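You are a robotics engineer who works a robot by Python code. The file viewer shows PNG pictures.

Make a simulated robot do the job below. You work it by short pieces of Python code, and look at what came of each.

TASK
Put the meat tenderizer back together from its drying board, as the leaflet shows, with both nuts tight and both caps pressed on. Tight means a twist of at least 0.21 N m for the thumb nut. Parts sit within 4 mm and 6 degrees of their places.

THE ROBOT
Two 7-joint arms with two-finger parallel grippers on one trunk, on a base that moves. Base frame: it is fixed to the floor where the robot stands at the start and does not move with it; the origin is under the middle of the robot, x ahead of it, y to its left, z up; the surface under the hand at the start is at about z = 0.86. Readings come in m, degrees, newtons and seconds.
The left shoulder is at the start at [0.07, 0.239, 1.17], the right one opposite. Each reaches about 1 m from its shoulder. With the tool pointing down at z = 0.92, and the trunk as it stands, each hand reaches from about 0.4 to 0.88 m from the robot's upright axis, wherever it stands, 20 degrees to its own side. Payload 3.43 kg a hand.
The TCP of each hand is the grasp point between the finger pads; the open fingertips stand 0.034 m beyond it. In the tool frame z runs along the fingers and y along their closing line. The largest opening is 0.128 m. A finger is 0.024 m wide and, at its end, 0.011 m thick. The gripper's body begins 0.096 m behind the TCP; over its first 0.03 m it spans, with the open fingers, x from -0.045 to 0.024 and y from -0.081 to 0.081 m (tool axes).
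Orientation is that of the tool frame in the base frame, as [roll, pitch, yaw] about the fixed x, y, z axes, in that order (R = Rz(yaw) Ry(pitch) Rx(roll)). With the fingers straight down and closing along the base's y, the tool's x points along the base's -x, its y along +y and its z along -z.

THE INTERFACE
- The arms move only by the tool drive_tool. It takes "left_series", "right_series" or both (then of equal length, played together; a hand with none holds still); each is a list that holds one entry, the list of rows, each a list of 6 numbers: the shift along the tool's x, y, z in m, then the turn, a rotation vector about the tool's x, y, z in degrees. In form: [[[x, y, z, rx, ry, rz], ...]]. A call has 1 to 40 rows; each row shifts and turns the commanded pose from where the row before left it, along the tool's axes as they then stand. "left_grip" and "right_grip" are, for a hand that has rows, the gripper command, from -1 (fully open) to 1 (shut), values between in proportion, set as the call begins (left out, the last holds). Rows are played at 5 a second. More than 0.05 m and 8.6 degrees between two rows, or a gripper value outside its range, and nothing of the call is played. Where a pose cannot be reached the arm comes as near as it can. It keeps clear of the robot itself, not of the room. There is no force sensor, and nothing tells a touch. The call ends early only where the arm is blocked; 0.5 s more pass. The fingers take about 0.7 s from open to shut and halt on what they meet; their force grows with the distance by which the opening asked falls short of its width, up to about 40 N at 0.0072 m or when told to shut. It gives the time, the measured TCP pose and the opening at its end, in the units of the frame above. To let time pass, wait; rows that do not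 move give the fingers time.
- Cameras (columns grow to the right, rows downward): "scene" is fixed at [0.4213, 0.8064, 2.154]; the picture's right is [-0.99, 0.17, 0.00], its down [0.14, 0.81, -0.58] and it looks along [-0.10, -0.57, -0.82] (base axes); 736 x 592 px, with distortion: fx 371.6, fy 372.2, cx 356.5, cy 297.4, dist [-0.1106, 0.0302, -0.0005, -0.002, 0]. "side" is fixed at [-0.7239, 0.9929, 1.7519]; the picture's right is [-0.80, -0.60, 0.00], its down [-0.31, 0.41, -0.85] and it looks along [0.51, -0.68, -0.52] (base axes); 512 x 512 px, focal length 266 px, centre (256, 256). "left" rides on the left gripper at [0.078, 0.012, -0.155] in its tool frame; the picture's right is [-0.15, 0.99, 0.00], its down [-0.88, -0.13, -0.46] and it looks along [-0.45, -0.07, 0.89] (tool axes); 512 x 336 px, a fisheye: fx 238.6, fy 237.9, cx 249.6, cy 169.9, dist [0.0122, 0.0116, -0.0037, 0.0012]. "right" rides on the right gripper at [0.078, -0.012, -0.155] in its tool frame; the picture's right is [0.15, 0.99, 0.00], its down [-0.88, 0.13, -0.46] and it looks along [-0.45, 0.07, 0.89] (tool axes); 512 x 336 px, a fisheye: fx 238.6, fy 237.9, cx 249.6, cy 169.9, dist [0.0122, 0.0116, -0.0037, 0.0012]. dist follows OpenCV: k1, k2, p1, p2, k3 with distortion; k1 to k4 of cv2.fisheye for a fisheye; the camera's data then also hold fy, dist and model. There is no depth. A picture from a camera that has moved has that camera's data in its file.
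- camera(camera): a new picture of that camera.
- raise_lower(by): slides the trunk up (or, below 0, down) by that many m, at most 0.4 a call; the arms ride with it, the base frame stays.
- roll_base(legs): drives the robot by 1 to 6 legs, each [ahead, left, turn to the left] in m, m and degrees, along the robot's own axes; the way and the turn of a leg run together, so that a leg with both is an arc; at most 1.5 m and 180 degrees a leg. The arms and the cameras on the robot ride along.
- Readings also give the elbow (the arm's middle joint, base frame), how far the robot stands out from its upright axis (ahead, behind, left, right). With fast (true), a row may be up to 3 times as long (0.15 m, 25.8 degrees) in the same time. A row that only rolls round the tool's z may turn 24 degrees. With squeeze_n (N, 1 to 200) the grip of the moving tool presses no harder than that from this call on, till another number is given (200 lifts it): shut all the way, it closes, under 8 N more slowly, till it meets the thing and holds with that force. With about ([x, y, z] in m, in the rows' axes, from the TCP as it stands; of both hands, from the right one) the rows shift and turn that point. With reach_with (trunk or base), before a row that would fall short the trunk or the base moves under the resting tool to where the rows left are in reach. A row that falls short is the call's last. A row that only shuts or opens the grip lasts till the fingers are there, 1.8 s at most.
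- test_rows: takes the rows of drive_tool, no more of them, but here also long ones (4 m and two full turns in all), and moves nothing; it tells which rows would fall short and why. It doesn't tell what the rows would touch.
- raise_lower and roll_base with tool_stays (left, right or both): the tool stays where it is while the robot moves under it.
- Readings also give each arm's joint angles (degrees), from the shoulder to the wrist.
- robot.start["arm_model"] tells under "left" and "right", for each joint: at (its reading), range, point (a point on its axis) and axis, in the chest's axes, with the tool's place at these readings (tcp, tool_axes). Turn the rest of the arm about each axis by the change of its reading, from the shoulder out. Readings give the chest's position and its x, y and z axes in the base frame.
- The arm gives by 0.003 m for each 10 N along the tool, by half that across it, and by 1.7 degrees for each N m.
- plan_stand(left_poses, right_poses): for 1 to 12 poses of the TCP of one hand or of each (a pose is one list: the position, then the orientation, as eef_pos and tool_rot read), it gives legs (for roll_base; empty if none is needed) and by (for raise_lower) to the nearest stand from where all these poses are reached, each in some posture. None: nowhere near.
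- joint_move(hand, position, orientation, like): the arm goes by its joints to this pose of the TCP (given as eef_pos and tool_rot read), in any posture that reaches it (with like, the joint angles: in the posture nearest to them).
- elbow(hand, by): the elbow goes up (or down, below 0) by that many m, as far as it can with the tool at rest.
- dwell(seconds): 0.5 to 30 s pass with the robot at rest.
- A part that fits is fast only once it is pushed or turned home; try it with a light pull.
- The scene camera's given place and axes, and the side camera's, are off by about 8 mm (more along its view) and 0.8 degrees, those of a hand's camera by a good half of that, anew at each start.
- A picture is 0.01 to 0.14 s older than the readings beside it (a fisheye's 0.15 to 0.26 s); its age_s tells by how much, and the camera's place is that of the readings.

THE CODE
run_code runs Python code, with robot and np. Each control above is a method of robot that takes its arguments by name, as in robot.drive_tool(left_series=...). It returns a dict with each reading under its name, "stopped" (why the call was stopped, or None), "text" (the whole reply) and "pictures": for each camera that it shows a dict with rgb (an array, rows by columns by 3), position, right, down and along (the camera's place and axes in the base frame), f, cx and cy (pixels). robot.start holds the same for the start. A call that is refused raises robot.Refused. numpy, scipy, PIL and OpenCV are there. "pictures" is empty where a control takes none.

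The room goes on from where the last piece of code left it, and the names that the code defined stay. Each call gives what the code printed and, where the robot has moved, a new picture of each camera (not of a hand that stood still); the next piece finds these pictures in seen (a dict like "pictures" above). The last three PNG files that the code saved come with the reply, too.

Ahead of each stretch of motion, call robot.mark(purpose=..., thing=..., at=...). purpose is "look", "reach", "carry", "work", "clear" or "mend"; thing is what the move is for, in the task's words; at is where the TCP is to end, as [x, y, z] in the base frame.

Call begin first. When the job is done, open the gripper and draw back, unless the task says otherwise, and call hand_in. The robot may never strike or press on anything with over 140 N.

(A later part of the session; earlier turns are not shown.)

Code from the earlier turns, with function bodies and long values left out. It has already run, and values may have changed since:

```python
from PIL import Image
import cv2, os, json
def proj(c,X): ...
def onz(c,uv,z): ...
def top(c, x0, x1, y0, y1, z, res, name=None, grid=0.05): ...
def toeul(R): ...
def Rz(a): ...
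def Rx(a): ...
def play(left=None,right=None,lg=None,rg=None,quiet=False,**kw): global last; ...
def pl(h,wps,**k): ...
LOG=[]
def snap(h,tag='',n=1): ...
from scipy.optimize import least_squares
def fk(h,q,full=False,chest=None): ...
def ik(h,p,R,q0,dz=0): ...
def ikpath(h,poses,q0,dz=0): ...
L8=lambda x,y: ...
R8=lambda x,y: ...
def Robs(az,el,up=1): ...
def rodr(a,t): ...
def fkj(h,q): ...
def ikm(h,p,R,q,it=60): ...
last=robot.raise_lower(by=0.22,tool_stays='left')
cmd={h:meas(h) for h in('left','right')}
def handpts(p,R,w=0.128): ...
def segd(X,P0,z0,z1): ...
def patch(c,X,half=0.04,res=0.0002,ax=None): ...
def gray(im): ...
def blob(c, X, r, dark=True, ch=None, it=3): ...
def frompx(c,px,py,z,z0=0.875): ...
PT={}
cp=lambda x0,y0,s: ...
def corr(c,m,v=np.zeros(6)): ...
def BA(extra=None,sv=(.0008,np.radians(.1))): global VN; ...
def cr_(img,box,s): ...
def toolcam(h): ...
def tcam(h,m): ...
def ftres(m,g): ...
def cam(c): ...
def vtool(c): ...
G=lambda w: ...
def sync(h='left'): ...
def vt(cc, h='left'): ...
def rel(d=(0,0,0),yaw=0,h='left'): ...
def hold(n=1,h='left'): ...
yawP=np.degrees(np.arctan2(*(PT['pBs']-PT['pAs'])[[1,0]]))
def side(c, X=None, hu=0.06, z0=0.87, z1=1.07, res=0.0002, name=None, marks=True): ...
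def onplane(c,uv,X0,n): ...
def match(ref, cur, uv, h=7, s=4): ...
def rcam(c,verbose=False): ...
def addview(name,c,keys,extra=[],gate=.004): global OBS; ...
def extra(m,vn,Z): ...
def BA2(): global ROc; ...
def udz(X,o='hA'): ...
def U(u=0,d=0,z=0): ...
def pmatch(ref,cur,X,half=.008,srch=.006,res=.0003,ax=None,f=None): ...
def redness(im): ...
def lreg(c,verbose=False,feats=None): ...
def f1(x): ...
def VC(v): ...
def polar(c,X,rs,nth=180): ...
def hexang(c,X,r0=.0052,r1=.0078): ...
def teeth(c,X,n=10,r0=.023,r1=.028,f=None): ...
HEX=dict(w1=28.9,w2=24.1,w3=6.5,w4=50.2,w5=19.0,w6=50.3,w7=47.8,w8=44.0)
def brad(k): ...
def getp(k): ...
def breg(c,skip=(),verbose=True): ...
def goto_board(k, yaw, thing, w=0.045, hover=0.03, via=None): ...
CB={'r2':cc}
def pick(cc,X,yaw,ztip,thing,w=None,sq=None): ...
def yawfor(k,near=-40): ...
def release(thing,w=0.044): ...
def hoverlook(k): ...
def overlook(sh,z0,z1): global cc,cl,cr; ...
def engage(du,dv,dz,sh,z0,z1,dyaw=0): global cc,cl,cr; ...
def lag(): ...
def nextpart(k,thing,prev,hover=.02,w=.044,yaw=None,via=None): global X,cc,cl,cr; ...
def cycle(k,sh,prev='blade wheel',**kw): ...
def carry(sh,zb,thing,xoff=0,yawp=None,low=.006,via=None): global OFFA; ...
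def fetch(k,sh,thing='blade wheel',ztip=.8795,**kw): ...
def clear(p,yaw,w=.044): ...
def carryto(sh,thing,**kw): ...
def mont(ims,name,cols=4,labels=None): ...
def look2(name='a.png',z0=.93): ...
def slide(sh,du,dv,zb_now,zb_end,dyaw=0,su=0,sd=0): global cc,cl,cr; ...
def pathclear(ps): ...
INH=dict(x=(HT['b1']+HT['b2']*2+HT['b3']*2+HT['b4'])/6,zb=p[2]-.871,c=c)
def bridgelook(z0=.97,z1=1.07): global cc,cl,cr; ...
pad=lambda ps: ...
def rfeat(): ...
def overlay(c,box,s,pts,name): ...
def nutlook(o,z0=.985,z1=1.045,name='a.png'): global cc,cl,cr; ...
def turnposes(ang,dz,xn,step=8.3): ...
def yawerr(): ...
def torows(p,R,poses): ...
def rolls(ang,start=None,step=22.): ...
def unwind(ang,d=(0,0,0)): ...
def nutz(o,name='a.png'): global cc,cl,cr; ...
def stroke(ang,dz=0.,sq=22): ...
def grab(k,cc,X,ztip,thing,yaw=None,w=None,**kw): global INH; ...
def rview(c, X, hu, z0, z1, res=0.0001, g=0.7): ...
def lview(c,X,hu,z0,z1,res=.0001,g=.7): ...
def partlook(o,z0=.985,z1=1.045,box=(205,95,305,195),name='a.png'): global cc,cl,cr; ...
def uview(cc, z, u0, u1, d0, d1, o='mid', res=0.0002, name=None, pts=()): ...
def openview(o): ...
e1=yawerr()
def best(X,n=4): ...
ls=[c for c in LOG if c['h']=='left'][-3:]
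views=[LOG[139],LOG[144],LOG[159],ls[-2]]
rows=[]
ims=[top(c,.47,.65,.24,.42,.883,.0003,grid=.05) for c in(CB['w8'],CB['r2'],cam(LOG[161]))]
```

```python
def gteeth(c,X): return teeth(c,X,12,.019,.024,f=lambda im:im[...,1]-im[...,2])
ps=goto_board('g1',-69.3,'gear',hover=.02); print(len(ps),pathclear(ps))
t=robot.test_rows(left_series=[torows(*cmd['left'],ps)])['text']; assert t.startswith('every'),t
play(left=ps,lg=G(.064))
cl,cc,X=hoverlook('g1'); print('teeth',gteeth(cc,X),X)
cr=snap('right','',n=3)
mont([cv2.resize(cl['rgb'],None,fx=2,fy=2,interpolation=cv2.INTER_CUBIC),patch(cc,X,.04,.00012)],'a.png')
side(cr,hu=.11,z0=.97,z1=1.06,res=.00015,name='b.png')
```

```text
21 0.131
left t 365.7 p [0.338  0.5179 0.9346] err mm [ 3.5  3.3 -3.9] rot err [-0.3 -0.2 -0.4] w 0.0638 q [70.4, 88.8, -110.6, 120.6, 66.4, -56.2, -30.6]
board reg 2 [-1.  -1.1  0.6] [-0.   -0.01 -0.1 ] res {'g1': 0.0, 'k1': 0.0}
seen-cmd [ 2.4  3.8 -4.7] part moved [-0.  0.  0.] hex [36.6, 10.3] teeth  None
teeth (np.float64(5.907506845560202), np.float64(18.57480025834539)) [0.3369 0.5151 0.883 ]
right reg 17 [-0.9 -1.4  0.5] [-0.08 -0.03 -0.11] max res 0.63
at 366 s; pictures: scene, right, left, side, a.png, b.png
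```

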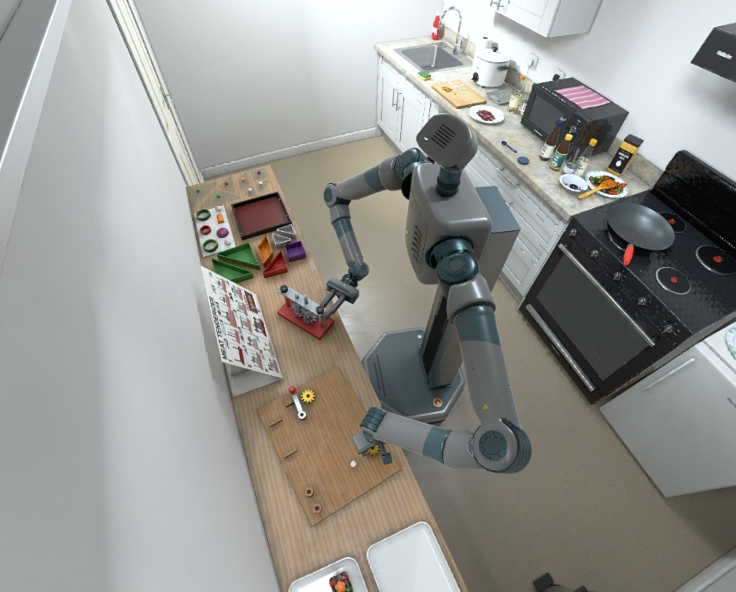

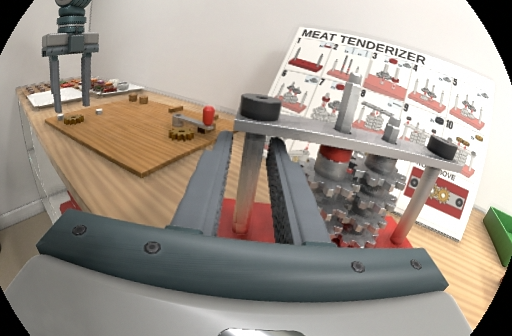

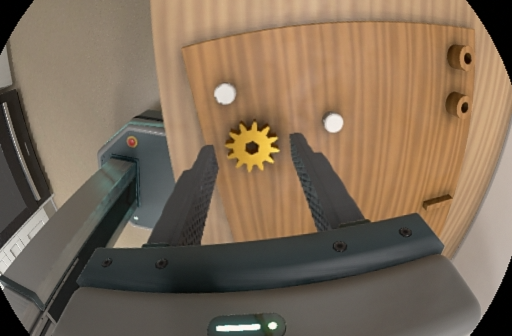

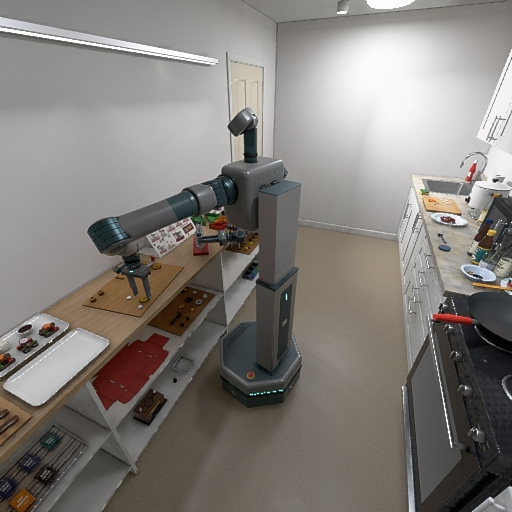

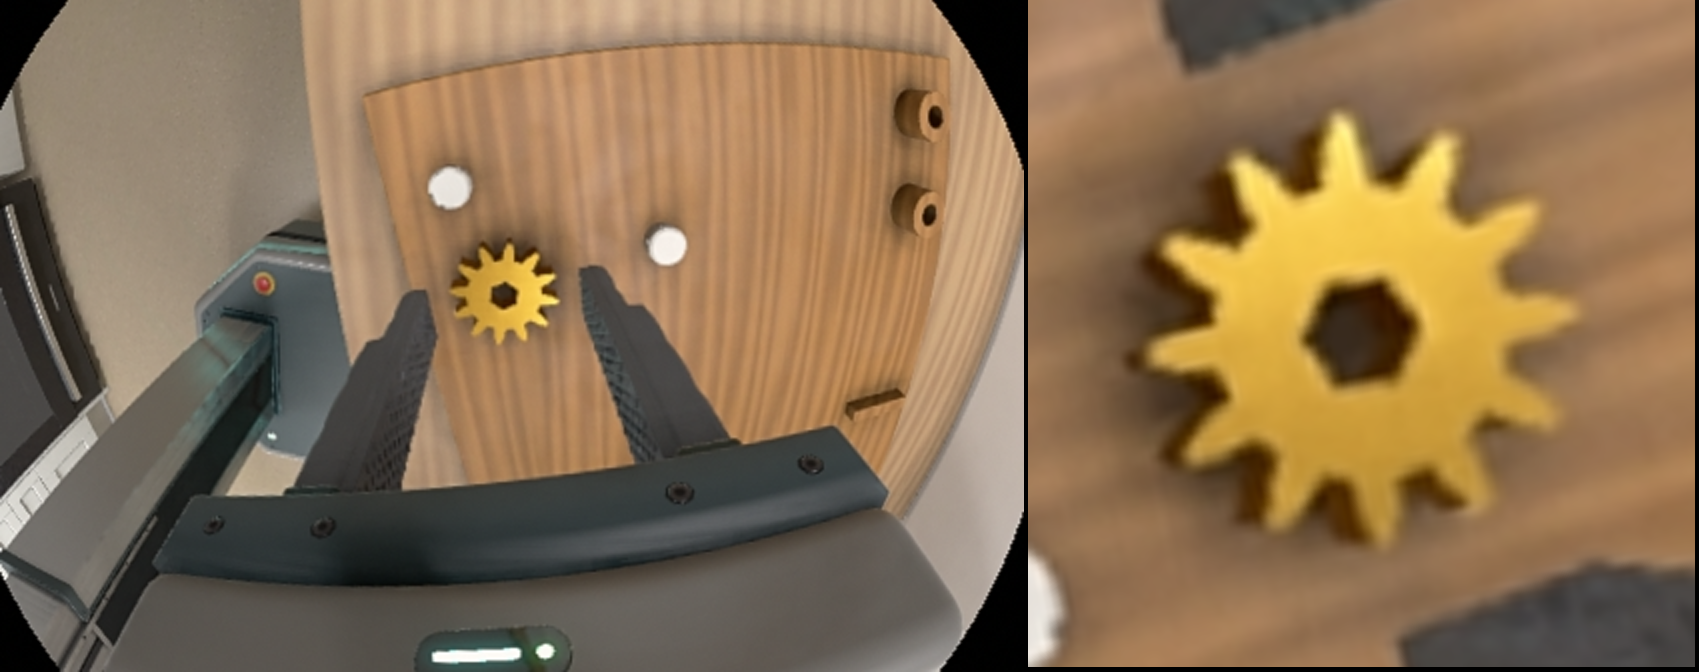

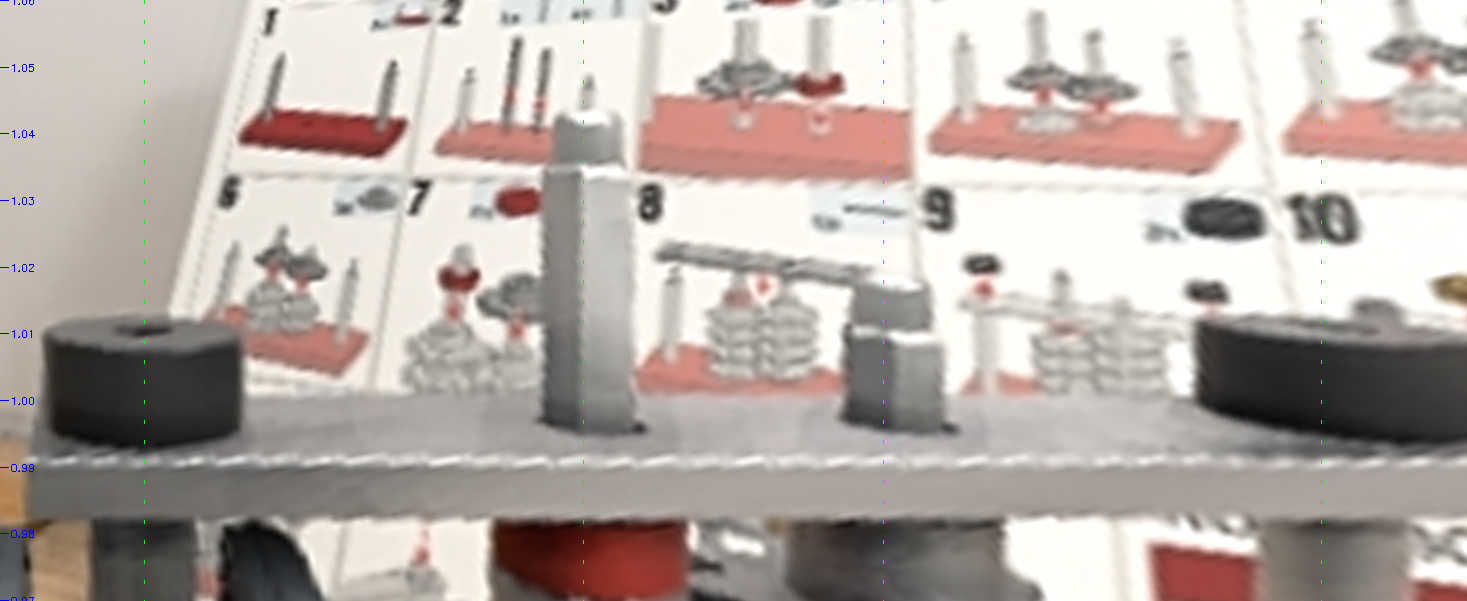

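```python
CB['g1']=cc
c=grab('g1',cc,X,.8738,'gear',yaw=-69.1)
cc=INH['cc']; p,R=vt(cc); Y=p+R@INH['x']; tt=gteeth(cc,Y)[0]; yw=toeul(R)[2]%360-180; print('teeth',tt,'yaw',yw,'rel',(tt-yw)%30)
mont([cr_(c['rgb'],(195,95,315,205),7),patch(cc,Y,.04,.00012)],'b.png')
assert abs((tt-yw)%30-15)<2.5 and last['left_gripper_width']>.045
carryto('B','gear',yawp=yawP+15-2)
```

```text
move [  0.1  -3.3 -26. ] turn 0.3
left t 367.8 p [0.3381 0.5144 0.91  ] err mm [ 3.6  3.1 -2.5] rot err [-0.4 -0.  -0.3] w 0.0496 q [67.8, 86.3, -111.7, 118.6, 64.0, -53.1, -28.1]
board reg failed
in hand [ 1.6  0.3 27. ] hex off -13.8 tcp z 0.91
teeth 5.953946328272926 yaw -69.21609118561148 rel 15.170037513884395
left t 373.4 p [ 0.537  -0.0498  1.0623] err mm [-1.9  0.5 -1.4] rot err [ 0.  -0.4 -0.6] w 0.0496 q [82.5, 10.6, -94.5, 99.2, 81.2, -85.4, 58.9]
left reg 2 [-1.4  0.7  1.8] [-0.03 -0.03 -0.02] res 0.09 [1.0, 0.99]
tcp [   1.1    0.1 1061.5] part [  -0.5    0.2 1034.5] seen-cmd [-2.  -2.5 -2.3] yaw -30.2
right reg 15 [ 0.3 -0.2 -0.7] [ 0.02 -0.06 -0.05] max res 2.61
at 373 s; pictures: scene, right, left, side, b.png, a.png
```

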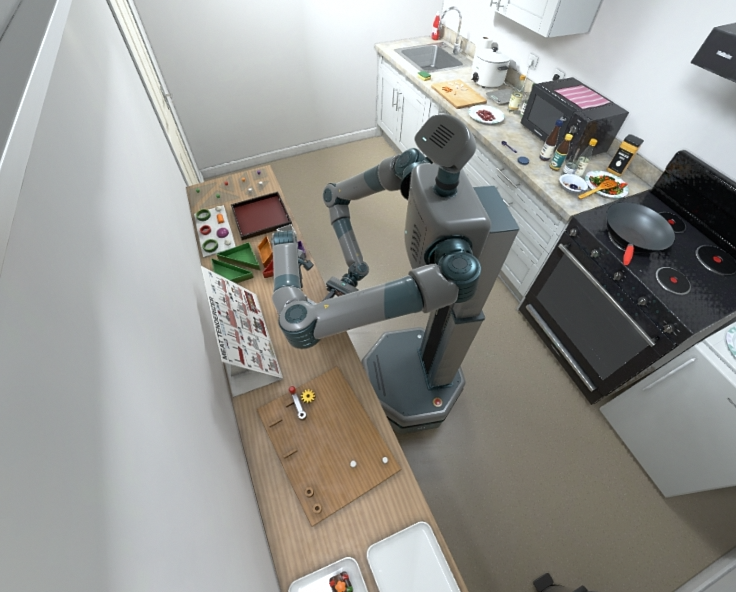

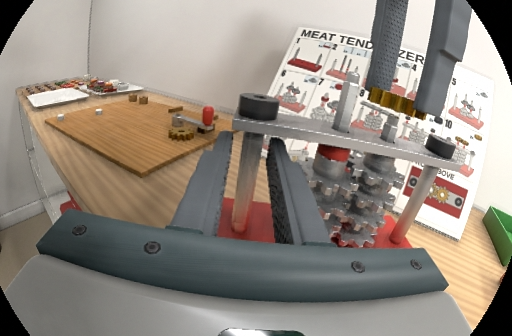

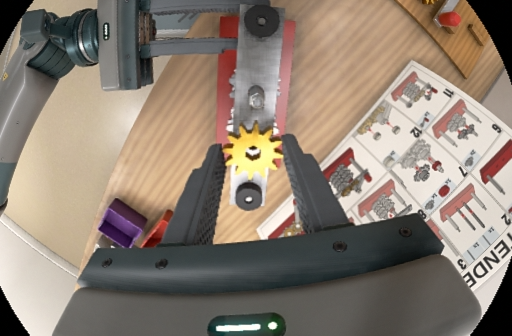

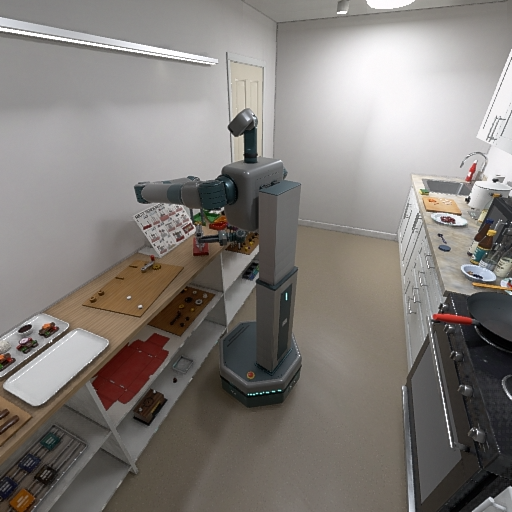

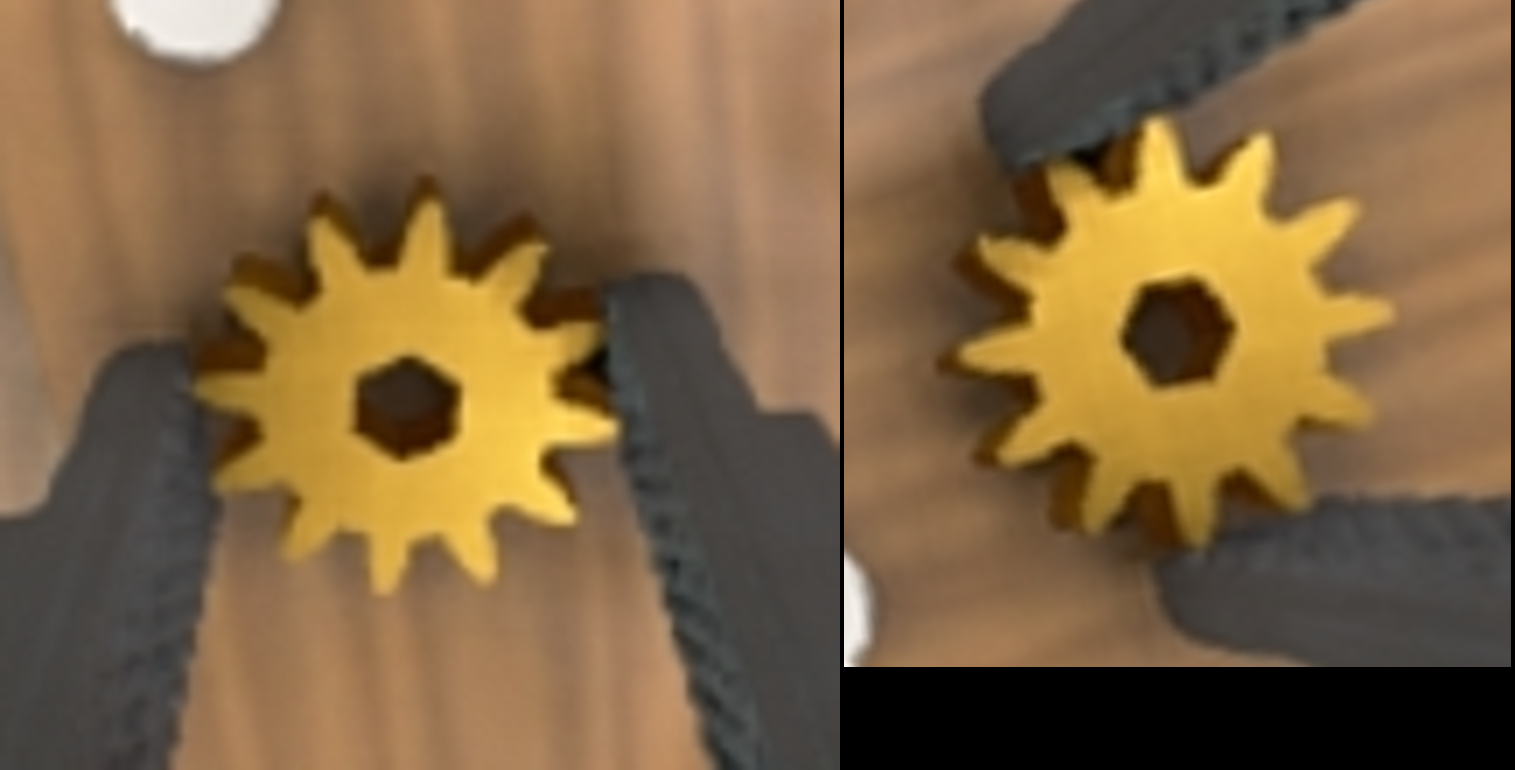

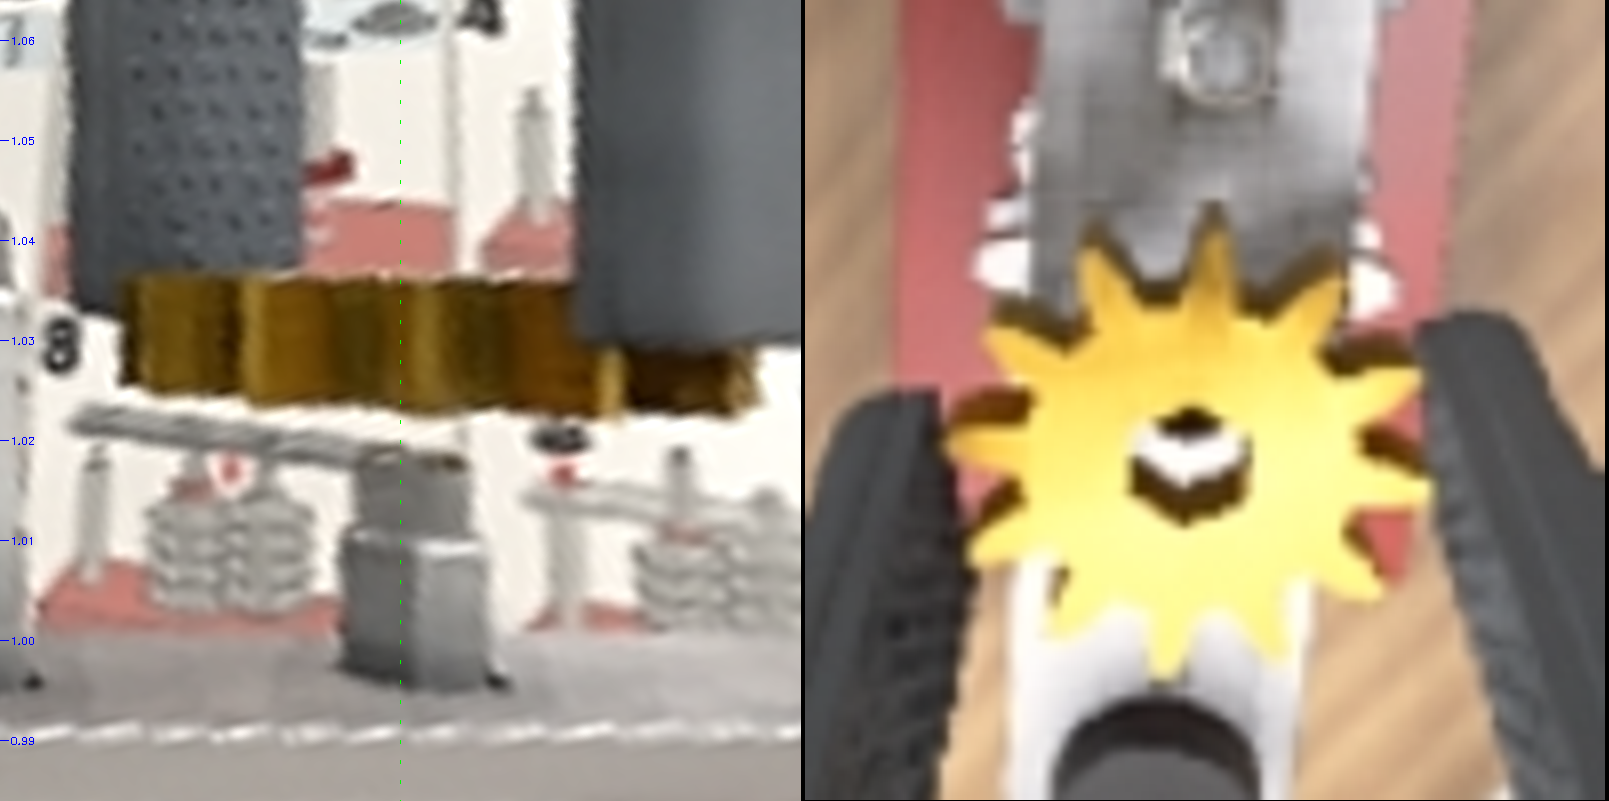

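```python
def ring(c,X,r,it=3,dark_in=True,arc=None):
    # fit centre of a circle of radius r (level, at X's height) to edges
    X=np.array(X,float)
    for k in range(it):
        rs=np.linspace(r-.003,r+.003,61); im,th=polar(c,X,rs,120); g=cv2.GaussianBlur(im.astype(np.float32),(0,0),1.5)
        e=np.linalg.norm(np.gradient(g,axis=0),axis=2); i=e.argmax(0); w=e.max(0); rr=rs[i]
        m=np.ones(len(th),bool) if arc is None else np.abs((np.degrees(th)-arc[0]+180)%360-180)<arc[1]
        A=np.c_[np.cos(th),np.sin(th)][m]
        s=least_squares(lambda v:(A@v-(rr[m]-r))*np.minimum(w[m]/np.median(w[m]),1),[0,0],loss='cauchy',f_scale=.0003,x_scale=1e-3).x
        X[:2]+=s
    return X
NZ=1.0106
def nreg(c,verbose=True,use=('pAs','pBs')):
    c0=cam(c); v=np.zeros(6)
    for it in range(2):
        cc=corr(c0,v); ob=[]
        for k in use:
            X=PT[k]*[1,1,0]+[0,0,NZ]; dv=X-cc['position']; az=np.degrees(np.arctan2(dv[1],dv[0]))
            Y=ring(cc,X,.0148,arc=(az,100)); ob.append((X,proj(cc,Y)))
        X=np.array([o[0] for o in ob]);Uv=np.array([o[1] for o in ob])
        v=least_squares(lambda v:np.r_[((proj(corr(c0,v),X)-Uv)/.2).ravel(),v[:3]/.002,v[3:5]/np.radians(.15),v[5]/np.radians(.7)],v,x_scale=1e-3).x
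    cc=corr(c0,v)
    if verbose: print('nut reg',np.round(v[:3]*1e3,1),np.round(np.degrees(v[3:]),2),np.round(proj(cc,X)-Uv,2).tolist())
    return cc
cc=nreg(cl)
for z in(1.0345,1.036):
    uv,Y=blob(cc,PT['hB']*[1,1,0]+[0,0,z],.006,it=1) if 0 else (None,None)
    p,R=vt(cc); Y=onz(cc,proj(cc,p+R@INH['x']),z); print(z,udz(Y,'hB'))
pts=[PT[k] for k in('hA','hB','pAs','pBs')]
a=uview(cc,NZ,-.125,.125,-.035,.035,res=.00014,pts=pts); b=uview(cc,.996,-.125,.125,-.035,.035,res=.00014,pts=pts)
Image.fromarray(np.vstack([a,b])).save('a.png')
Image.fromarray(rview(cr,PT['hB'],.035,.99,1.045,res=.00007)).save('b.png')
```

```text
nut reg [-2.   1.9  0.5] [-0.05 -0.05  0.17] [[0.0, 0.01], [-0.02, 0.01]]
1.0345 [   0.9   -0.4 1034.5]
1.036 [   0.2   -0.4 1036. ]
at 373 s; pictures: a.png, b.png
```

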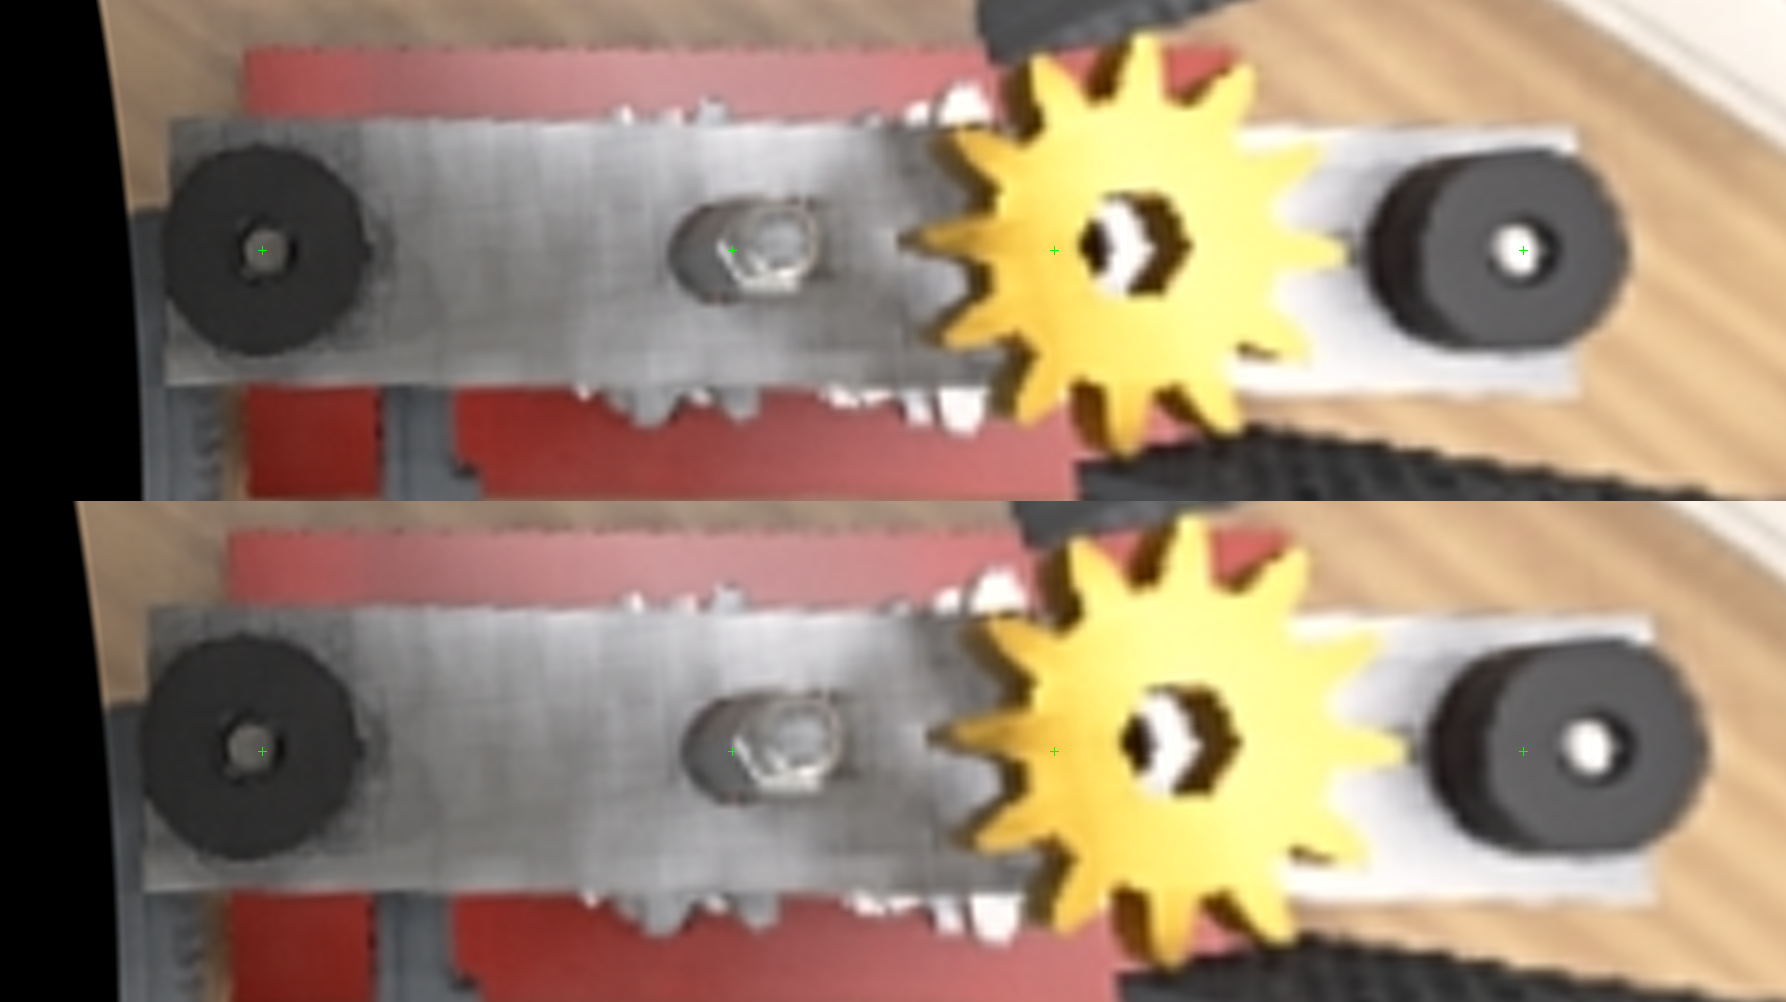

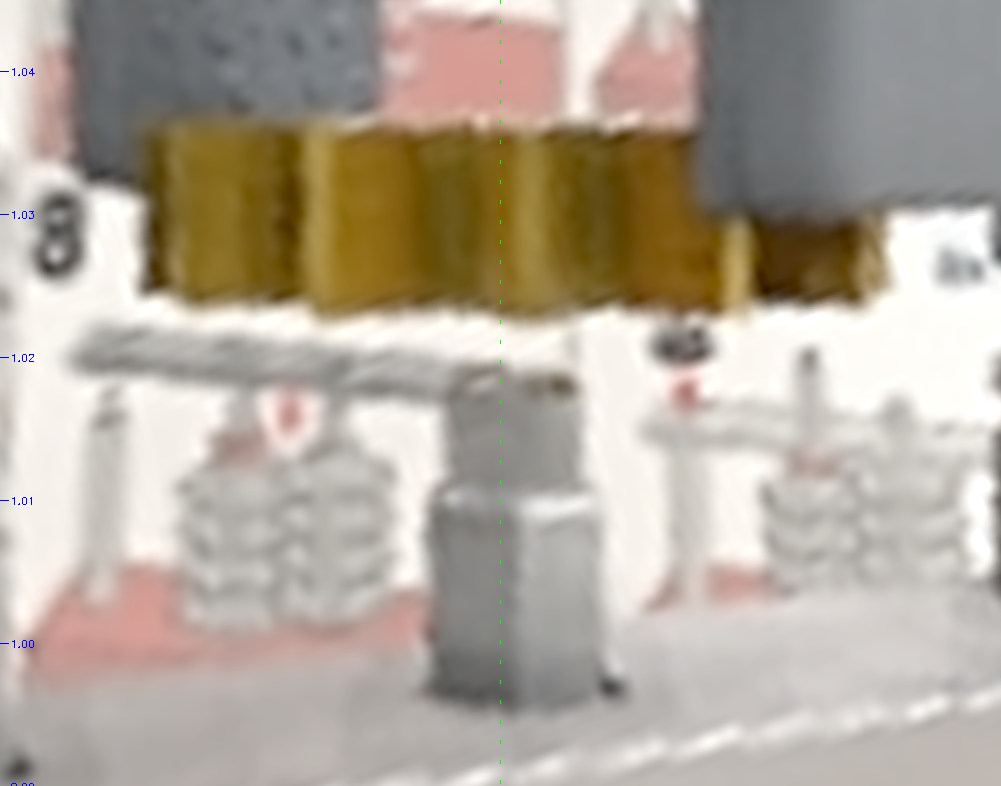

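```python
l0=lag()
play(left=pl('left',[rel(U(0,0.2,-19.5))],v=0.005))
print('lag',round(l0,1),round(lag(),1))
partlook('hB',.985,1.04,box=(195,95,315,205))
```

```text
left t 374.9 p [ 0.5373 -0.05    1.044 ] err mm [-1.7  0.2 -0.2] rot err [ 0.  -0.4 -0.8] w 0.0496 q [81.0, 10.5, -95.4, 98.5, 79.5, -84.3, 58.6]
lag -1.4 -0.2
part [  -1.8    3.5 1018.1] yaw -30.2 lag -0.2
right reg 15 [ 0.4 -0.1 -1.2] [ 0.04 -0.05 -0.05] max res 2.44
rview right dir (u,d) [ 0.83 -0.56]
at 375 s; pictures: scene, right, left, side, a.png
```

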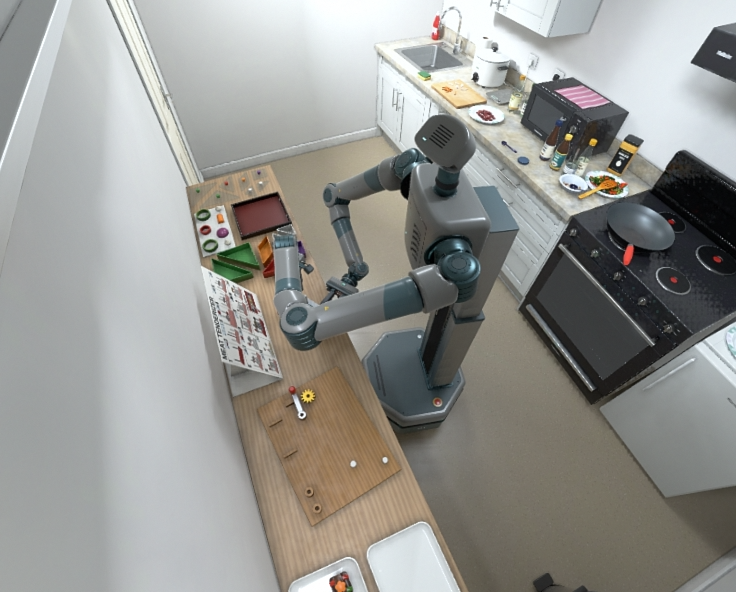

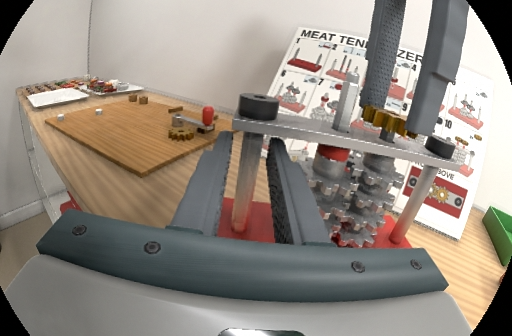

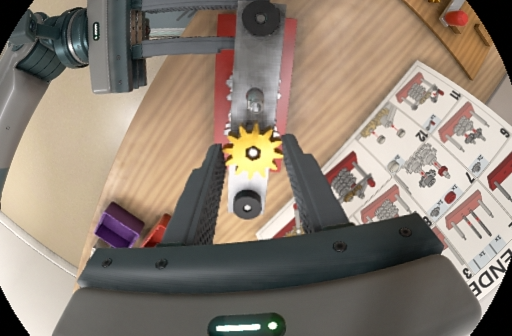

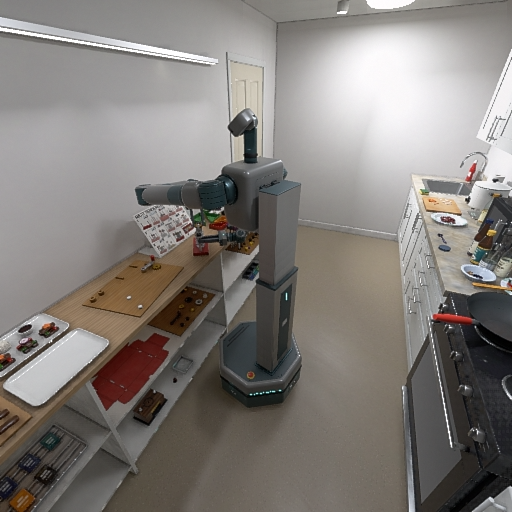

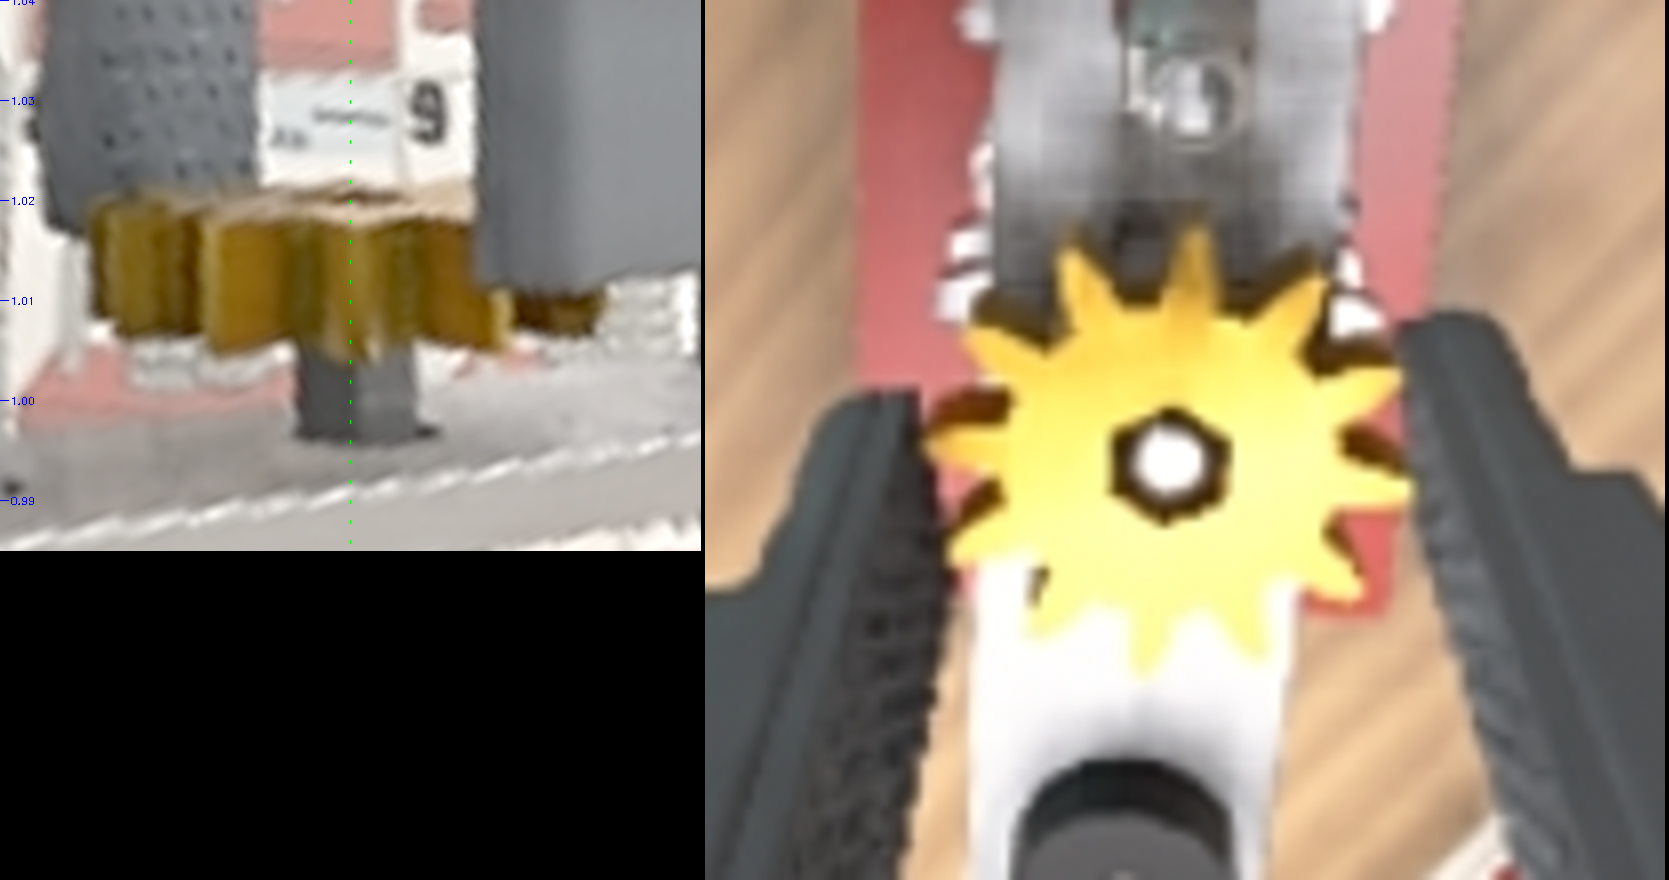

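```python
p0,R0_=cmd['left']; xo=R0_[:,0]*.002
def about(d,a): return (p0+d+xo-Rz(a)@xo,Rz(a)@R0_)
play(left=pl('left',[about(U(.5,-.2,-3.5),0),about(U(.6,-.3,-9),-12.2),about(U(.6,-.3,-11.5),-12.2)],v=0.004,w=4,rnd=.002))
print('lag',round(lag(),1),'yawerr',round(yawerr(),2))
partlook('hB',.985,1.04,box=(195,95,315,205))
cc=nreg(cl); Y=PT['hB']*[1,1,0]+[0,0,1.008]; print('teeth rel uu',(gteeth(cc,Y)[0]-yawP)%30)
```

```text
left t 376.7 p [ 0.5372 -0.0501  1.0364] err mm [-1.8  1.1  3.7] rot err [-0.2 -0.2 -0.5] w 0.0496 q [80.6, 10.2, -96.8, 97.5, 79.2, -82.6, 46.3]
lag 3.7 yawerr -0.53
part [  -0.4    2.  1009.1] yaw -42.1 lag 3.7
right reg 13 [ 0.1 -0.  -1.2] [ 0.06 -0.09 -0.04] max res 2.28
rview right dir (u,d) [ 0.83 -0.56]
nut reg [-1.4  0.5  0.3] [-0.01 -0.02 -0.2 ] [[-0.01, 0.0], [-0.0, 0.0]]
teeth rel uu 15.941212818096801
at 377 s; pictures: scene, right, left, side, a.png
```

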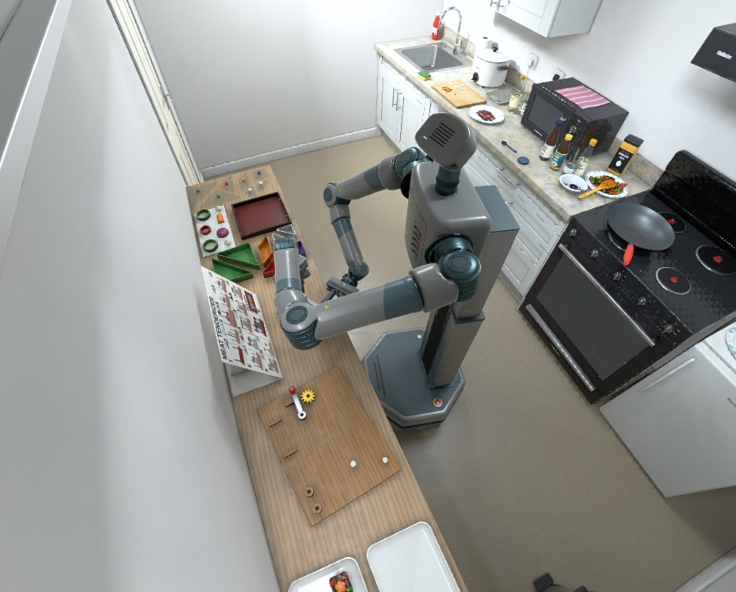

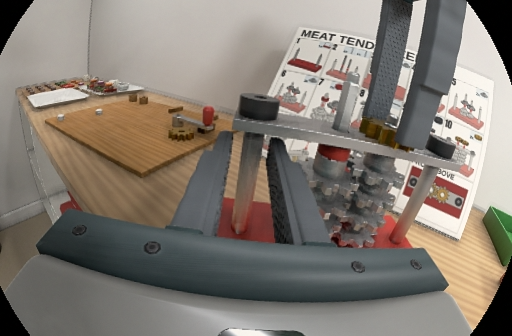

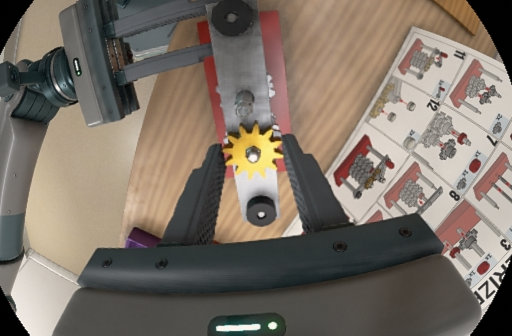

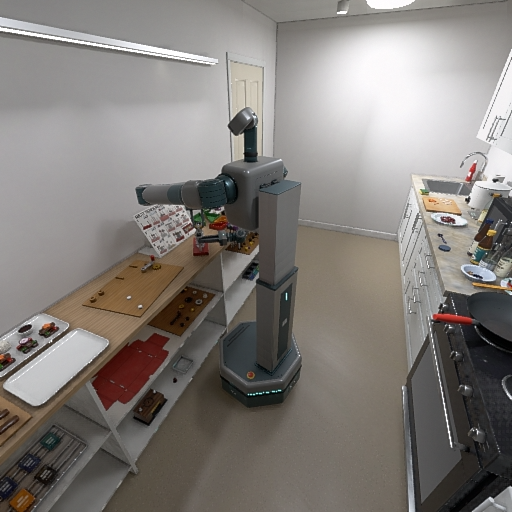

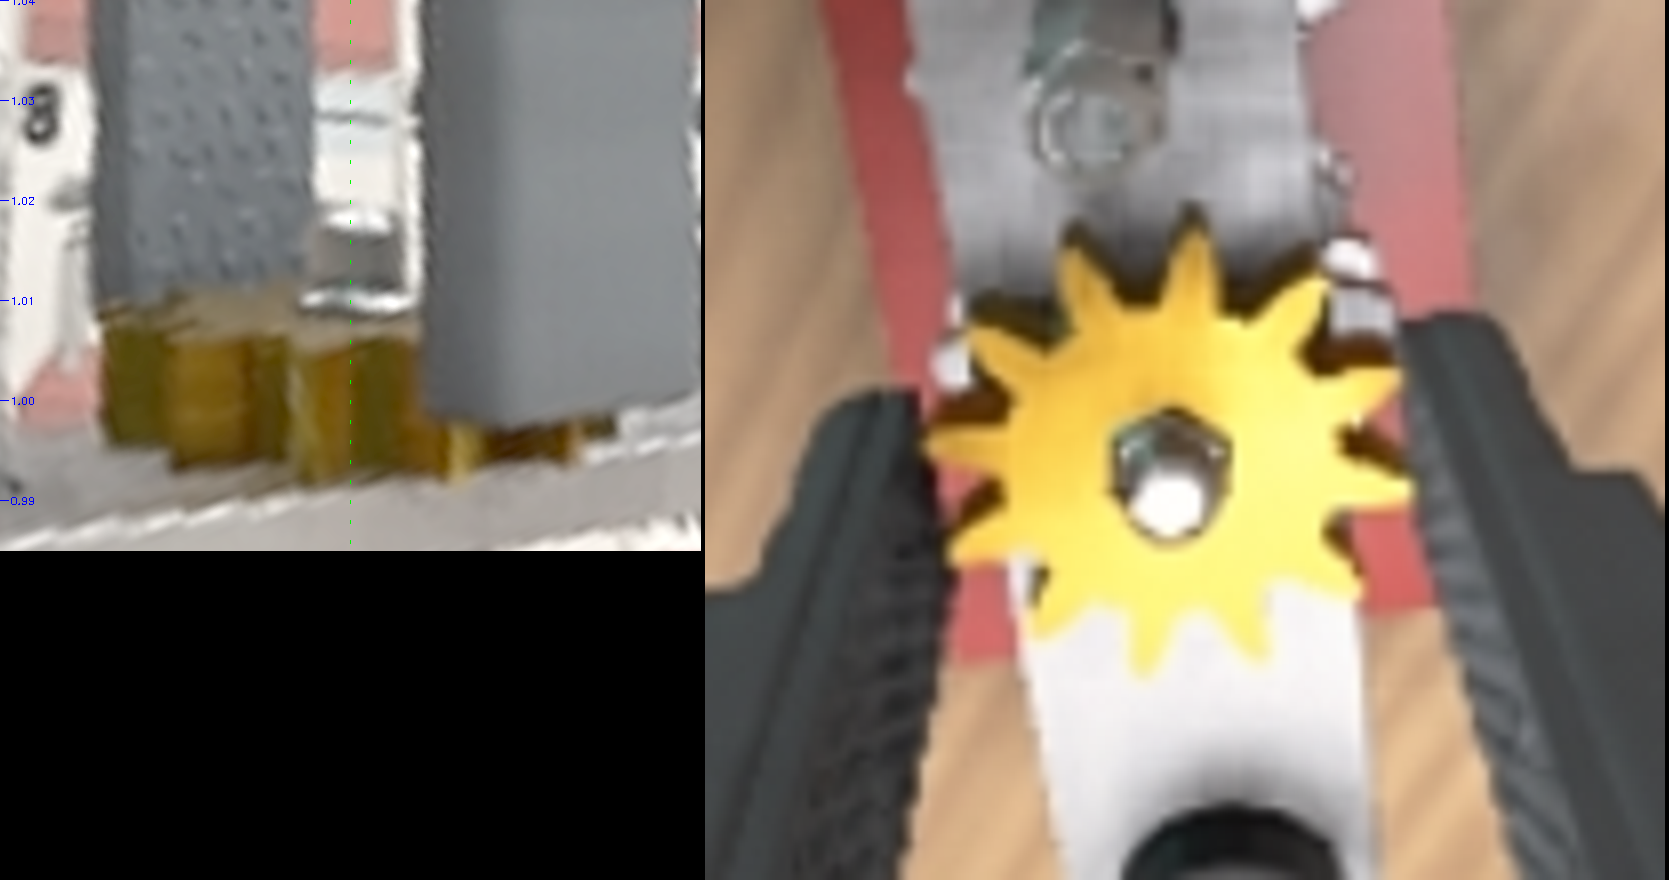

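```python
release('gear',.064)
ps=goto_board('g2',4.6,'gear',hover=.025); print(len(ps),pathclear(ps))
t=robot.test_rows(left_series=[torows(*cmd['left'],ps)])['text']; assert t.startswith('every'),t
play(left=ps)
cl,cc,X=hoverlook('g2'); print('teeth',gteeth(cc,X),X)
cr=snap('right','',n=3)
mont([cv2.resize(cl['rgb'],None,fx=2,fy=2,interpolation=cv2.INTER_CUBIC),patch(cc,X,.08,.00024)],'a.png')
side(cr,hu=.11,z0=.97,z1=1.06,res=.00015,name='b.png')
```

```text
14 0.091
left t 381.7 p [0.5311 0.3038 0.9431] err mm [-0.8  1.2 -0.5] rot err [-0.4 -0.3 -0.6] w 0.0646 q [71.6, 52.7, -99.1, 108.1, 70.9, -71.0, 63.6]
board reg 1 [ 0.8 -0.  -0. ] [0.   0.01 0.  ] res {'g2': 0.0}
seen-cmd [ 0.7  2.6 -0.5] part moved [-0. -0.  0.] hex [49.5, 10.6] teeth  48.3
teeth (np.float64(19.683673950594535), np.float64(18.714286585263373)) [0.5344 0.3031 0.8831]
right reg 17 [-0.6 -1.   0.1] [-0.04 -0.04 -0.11] max res 2.53
at 382 s; pictures: scene, right, left, side, a.png, b.png
```

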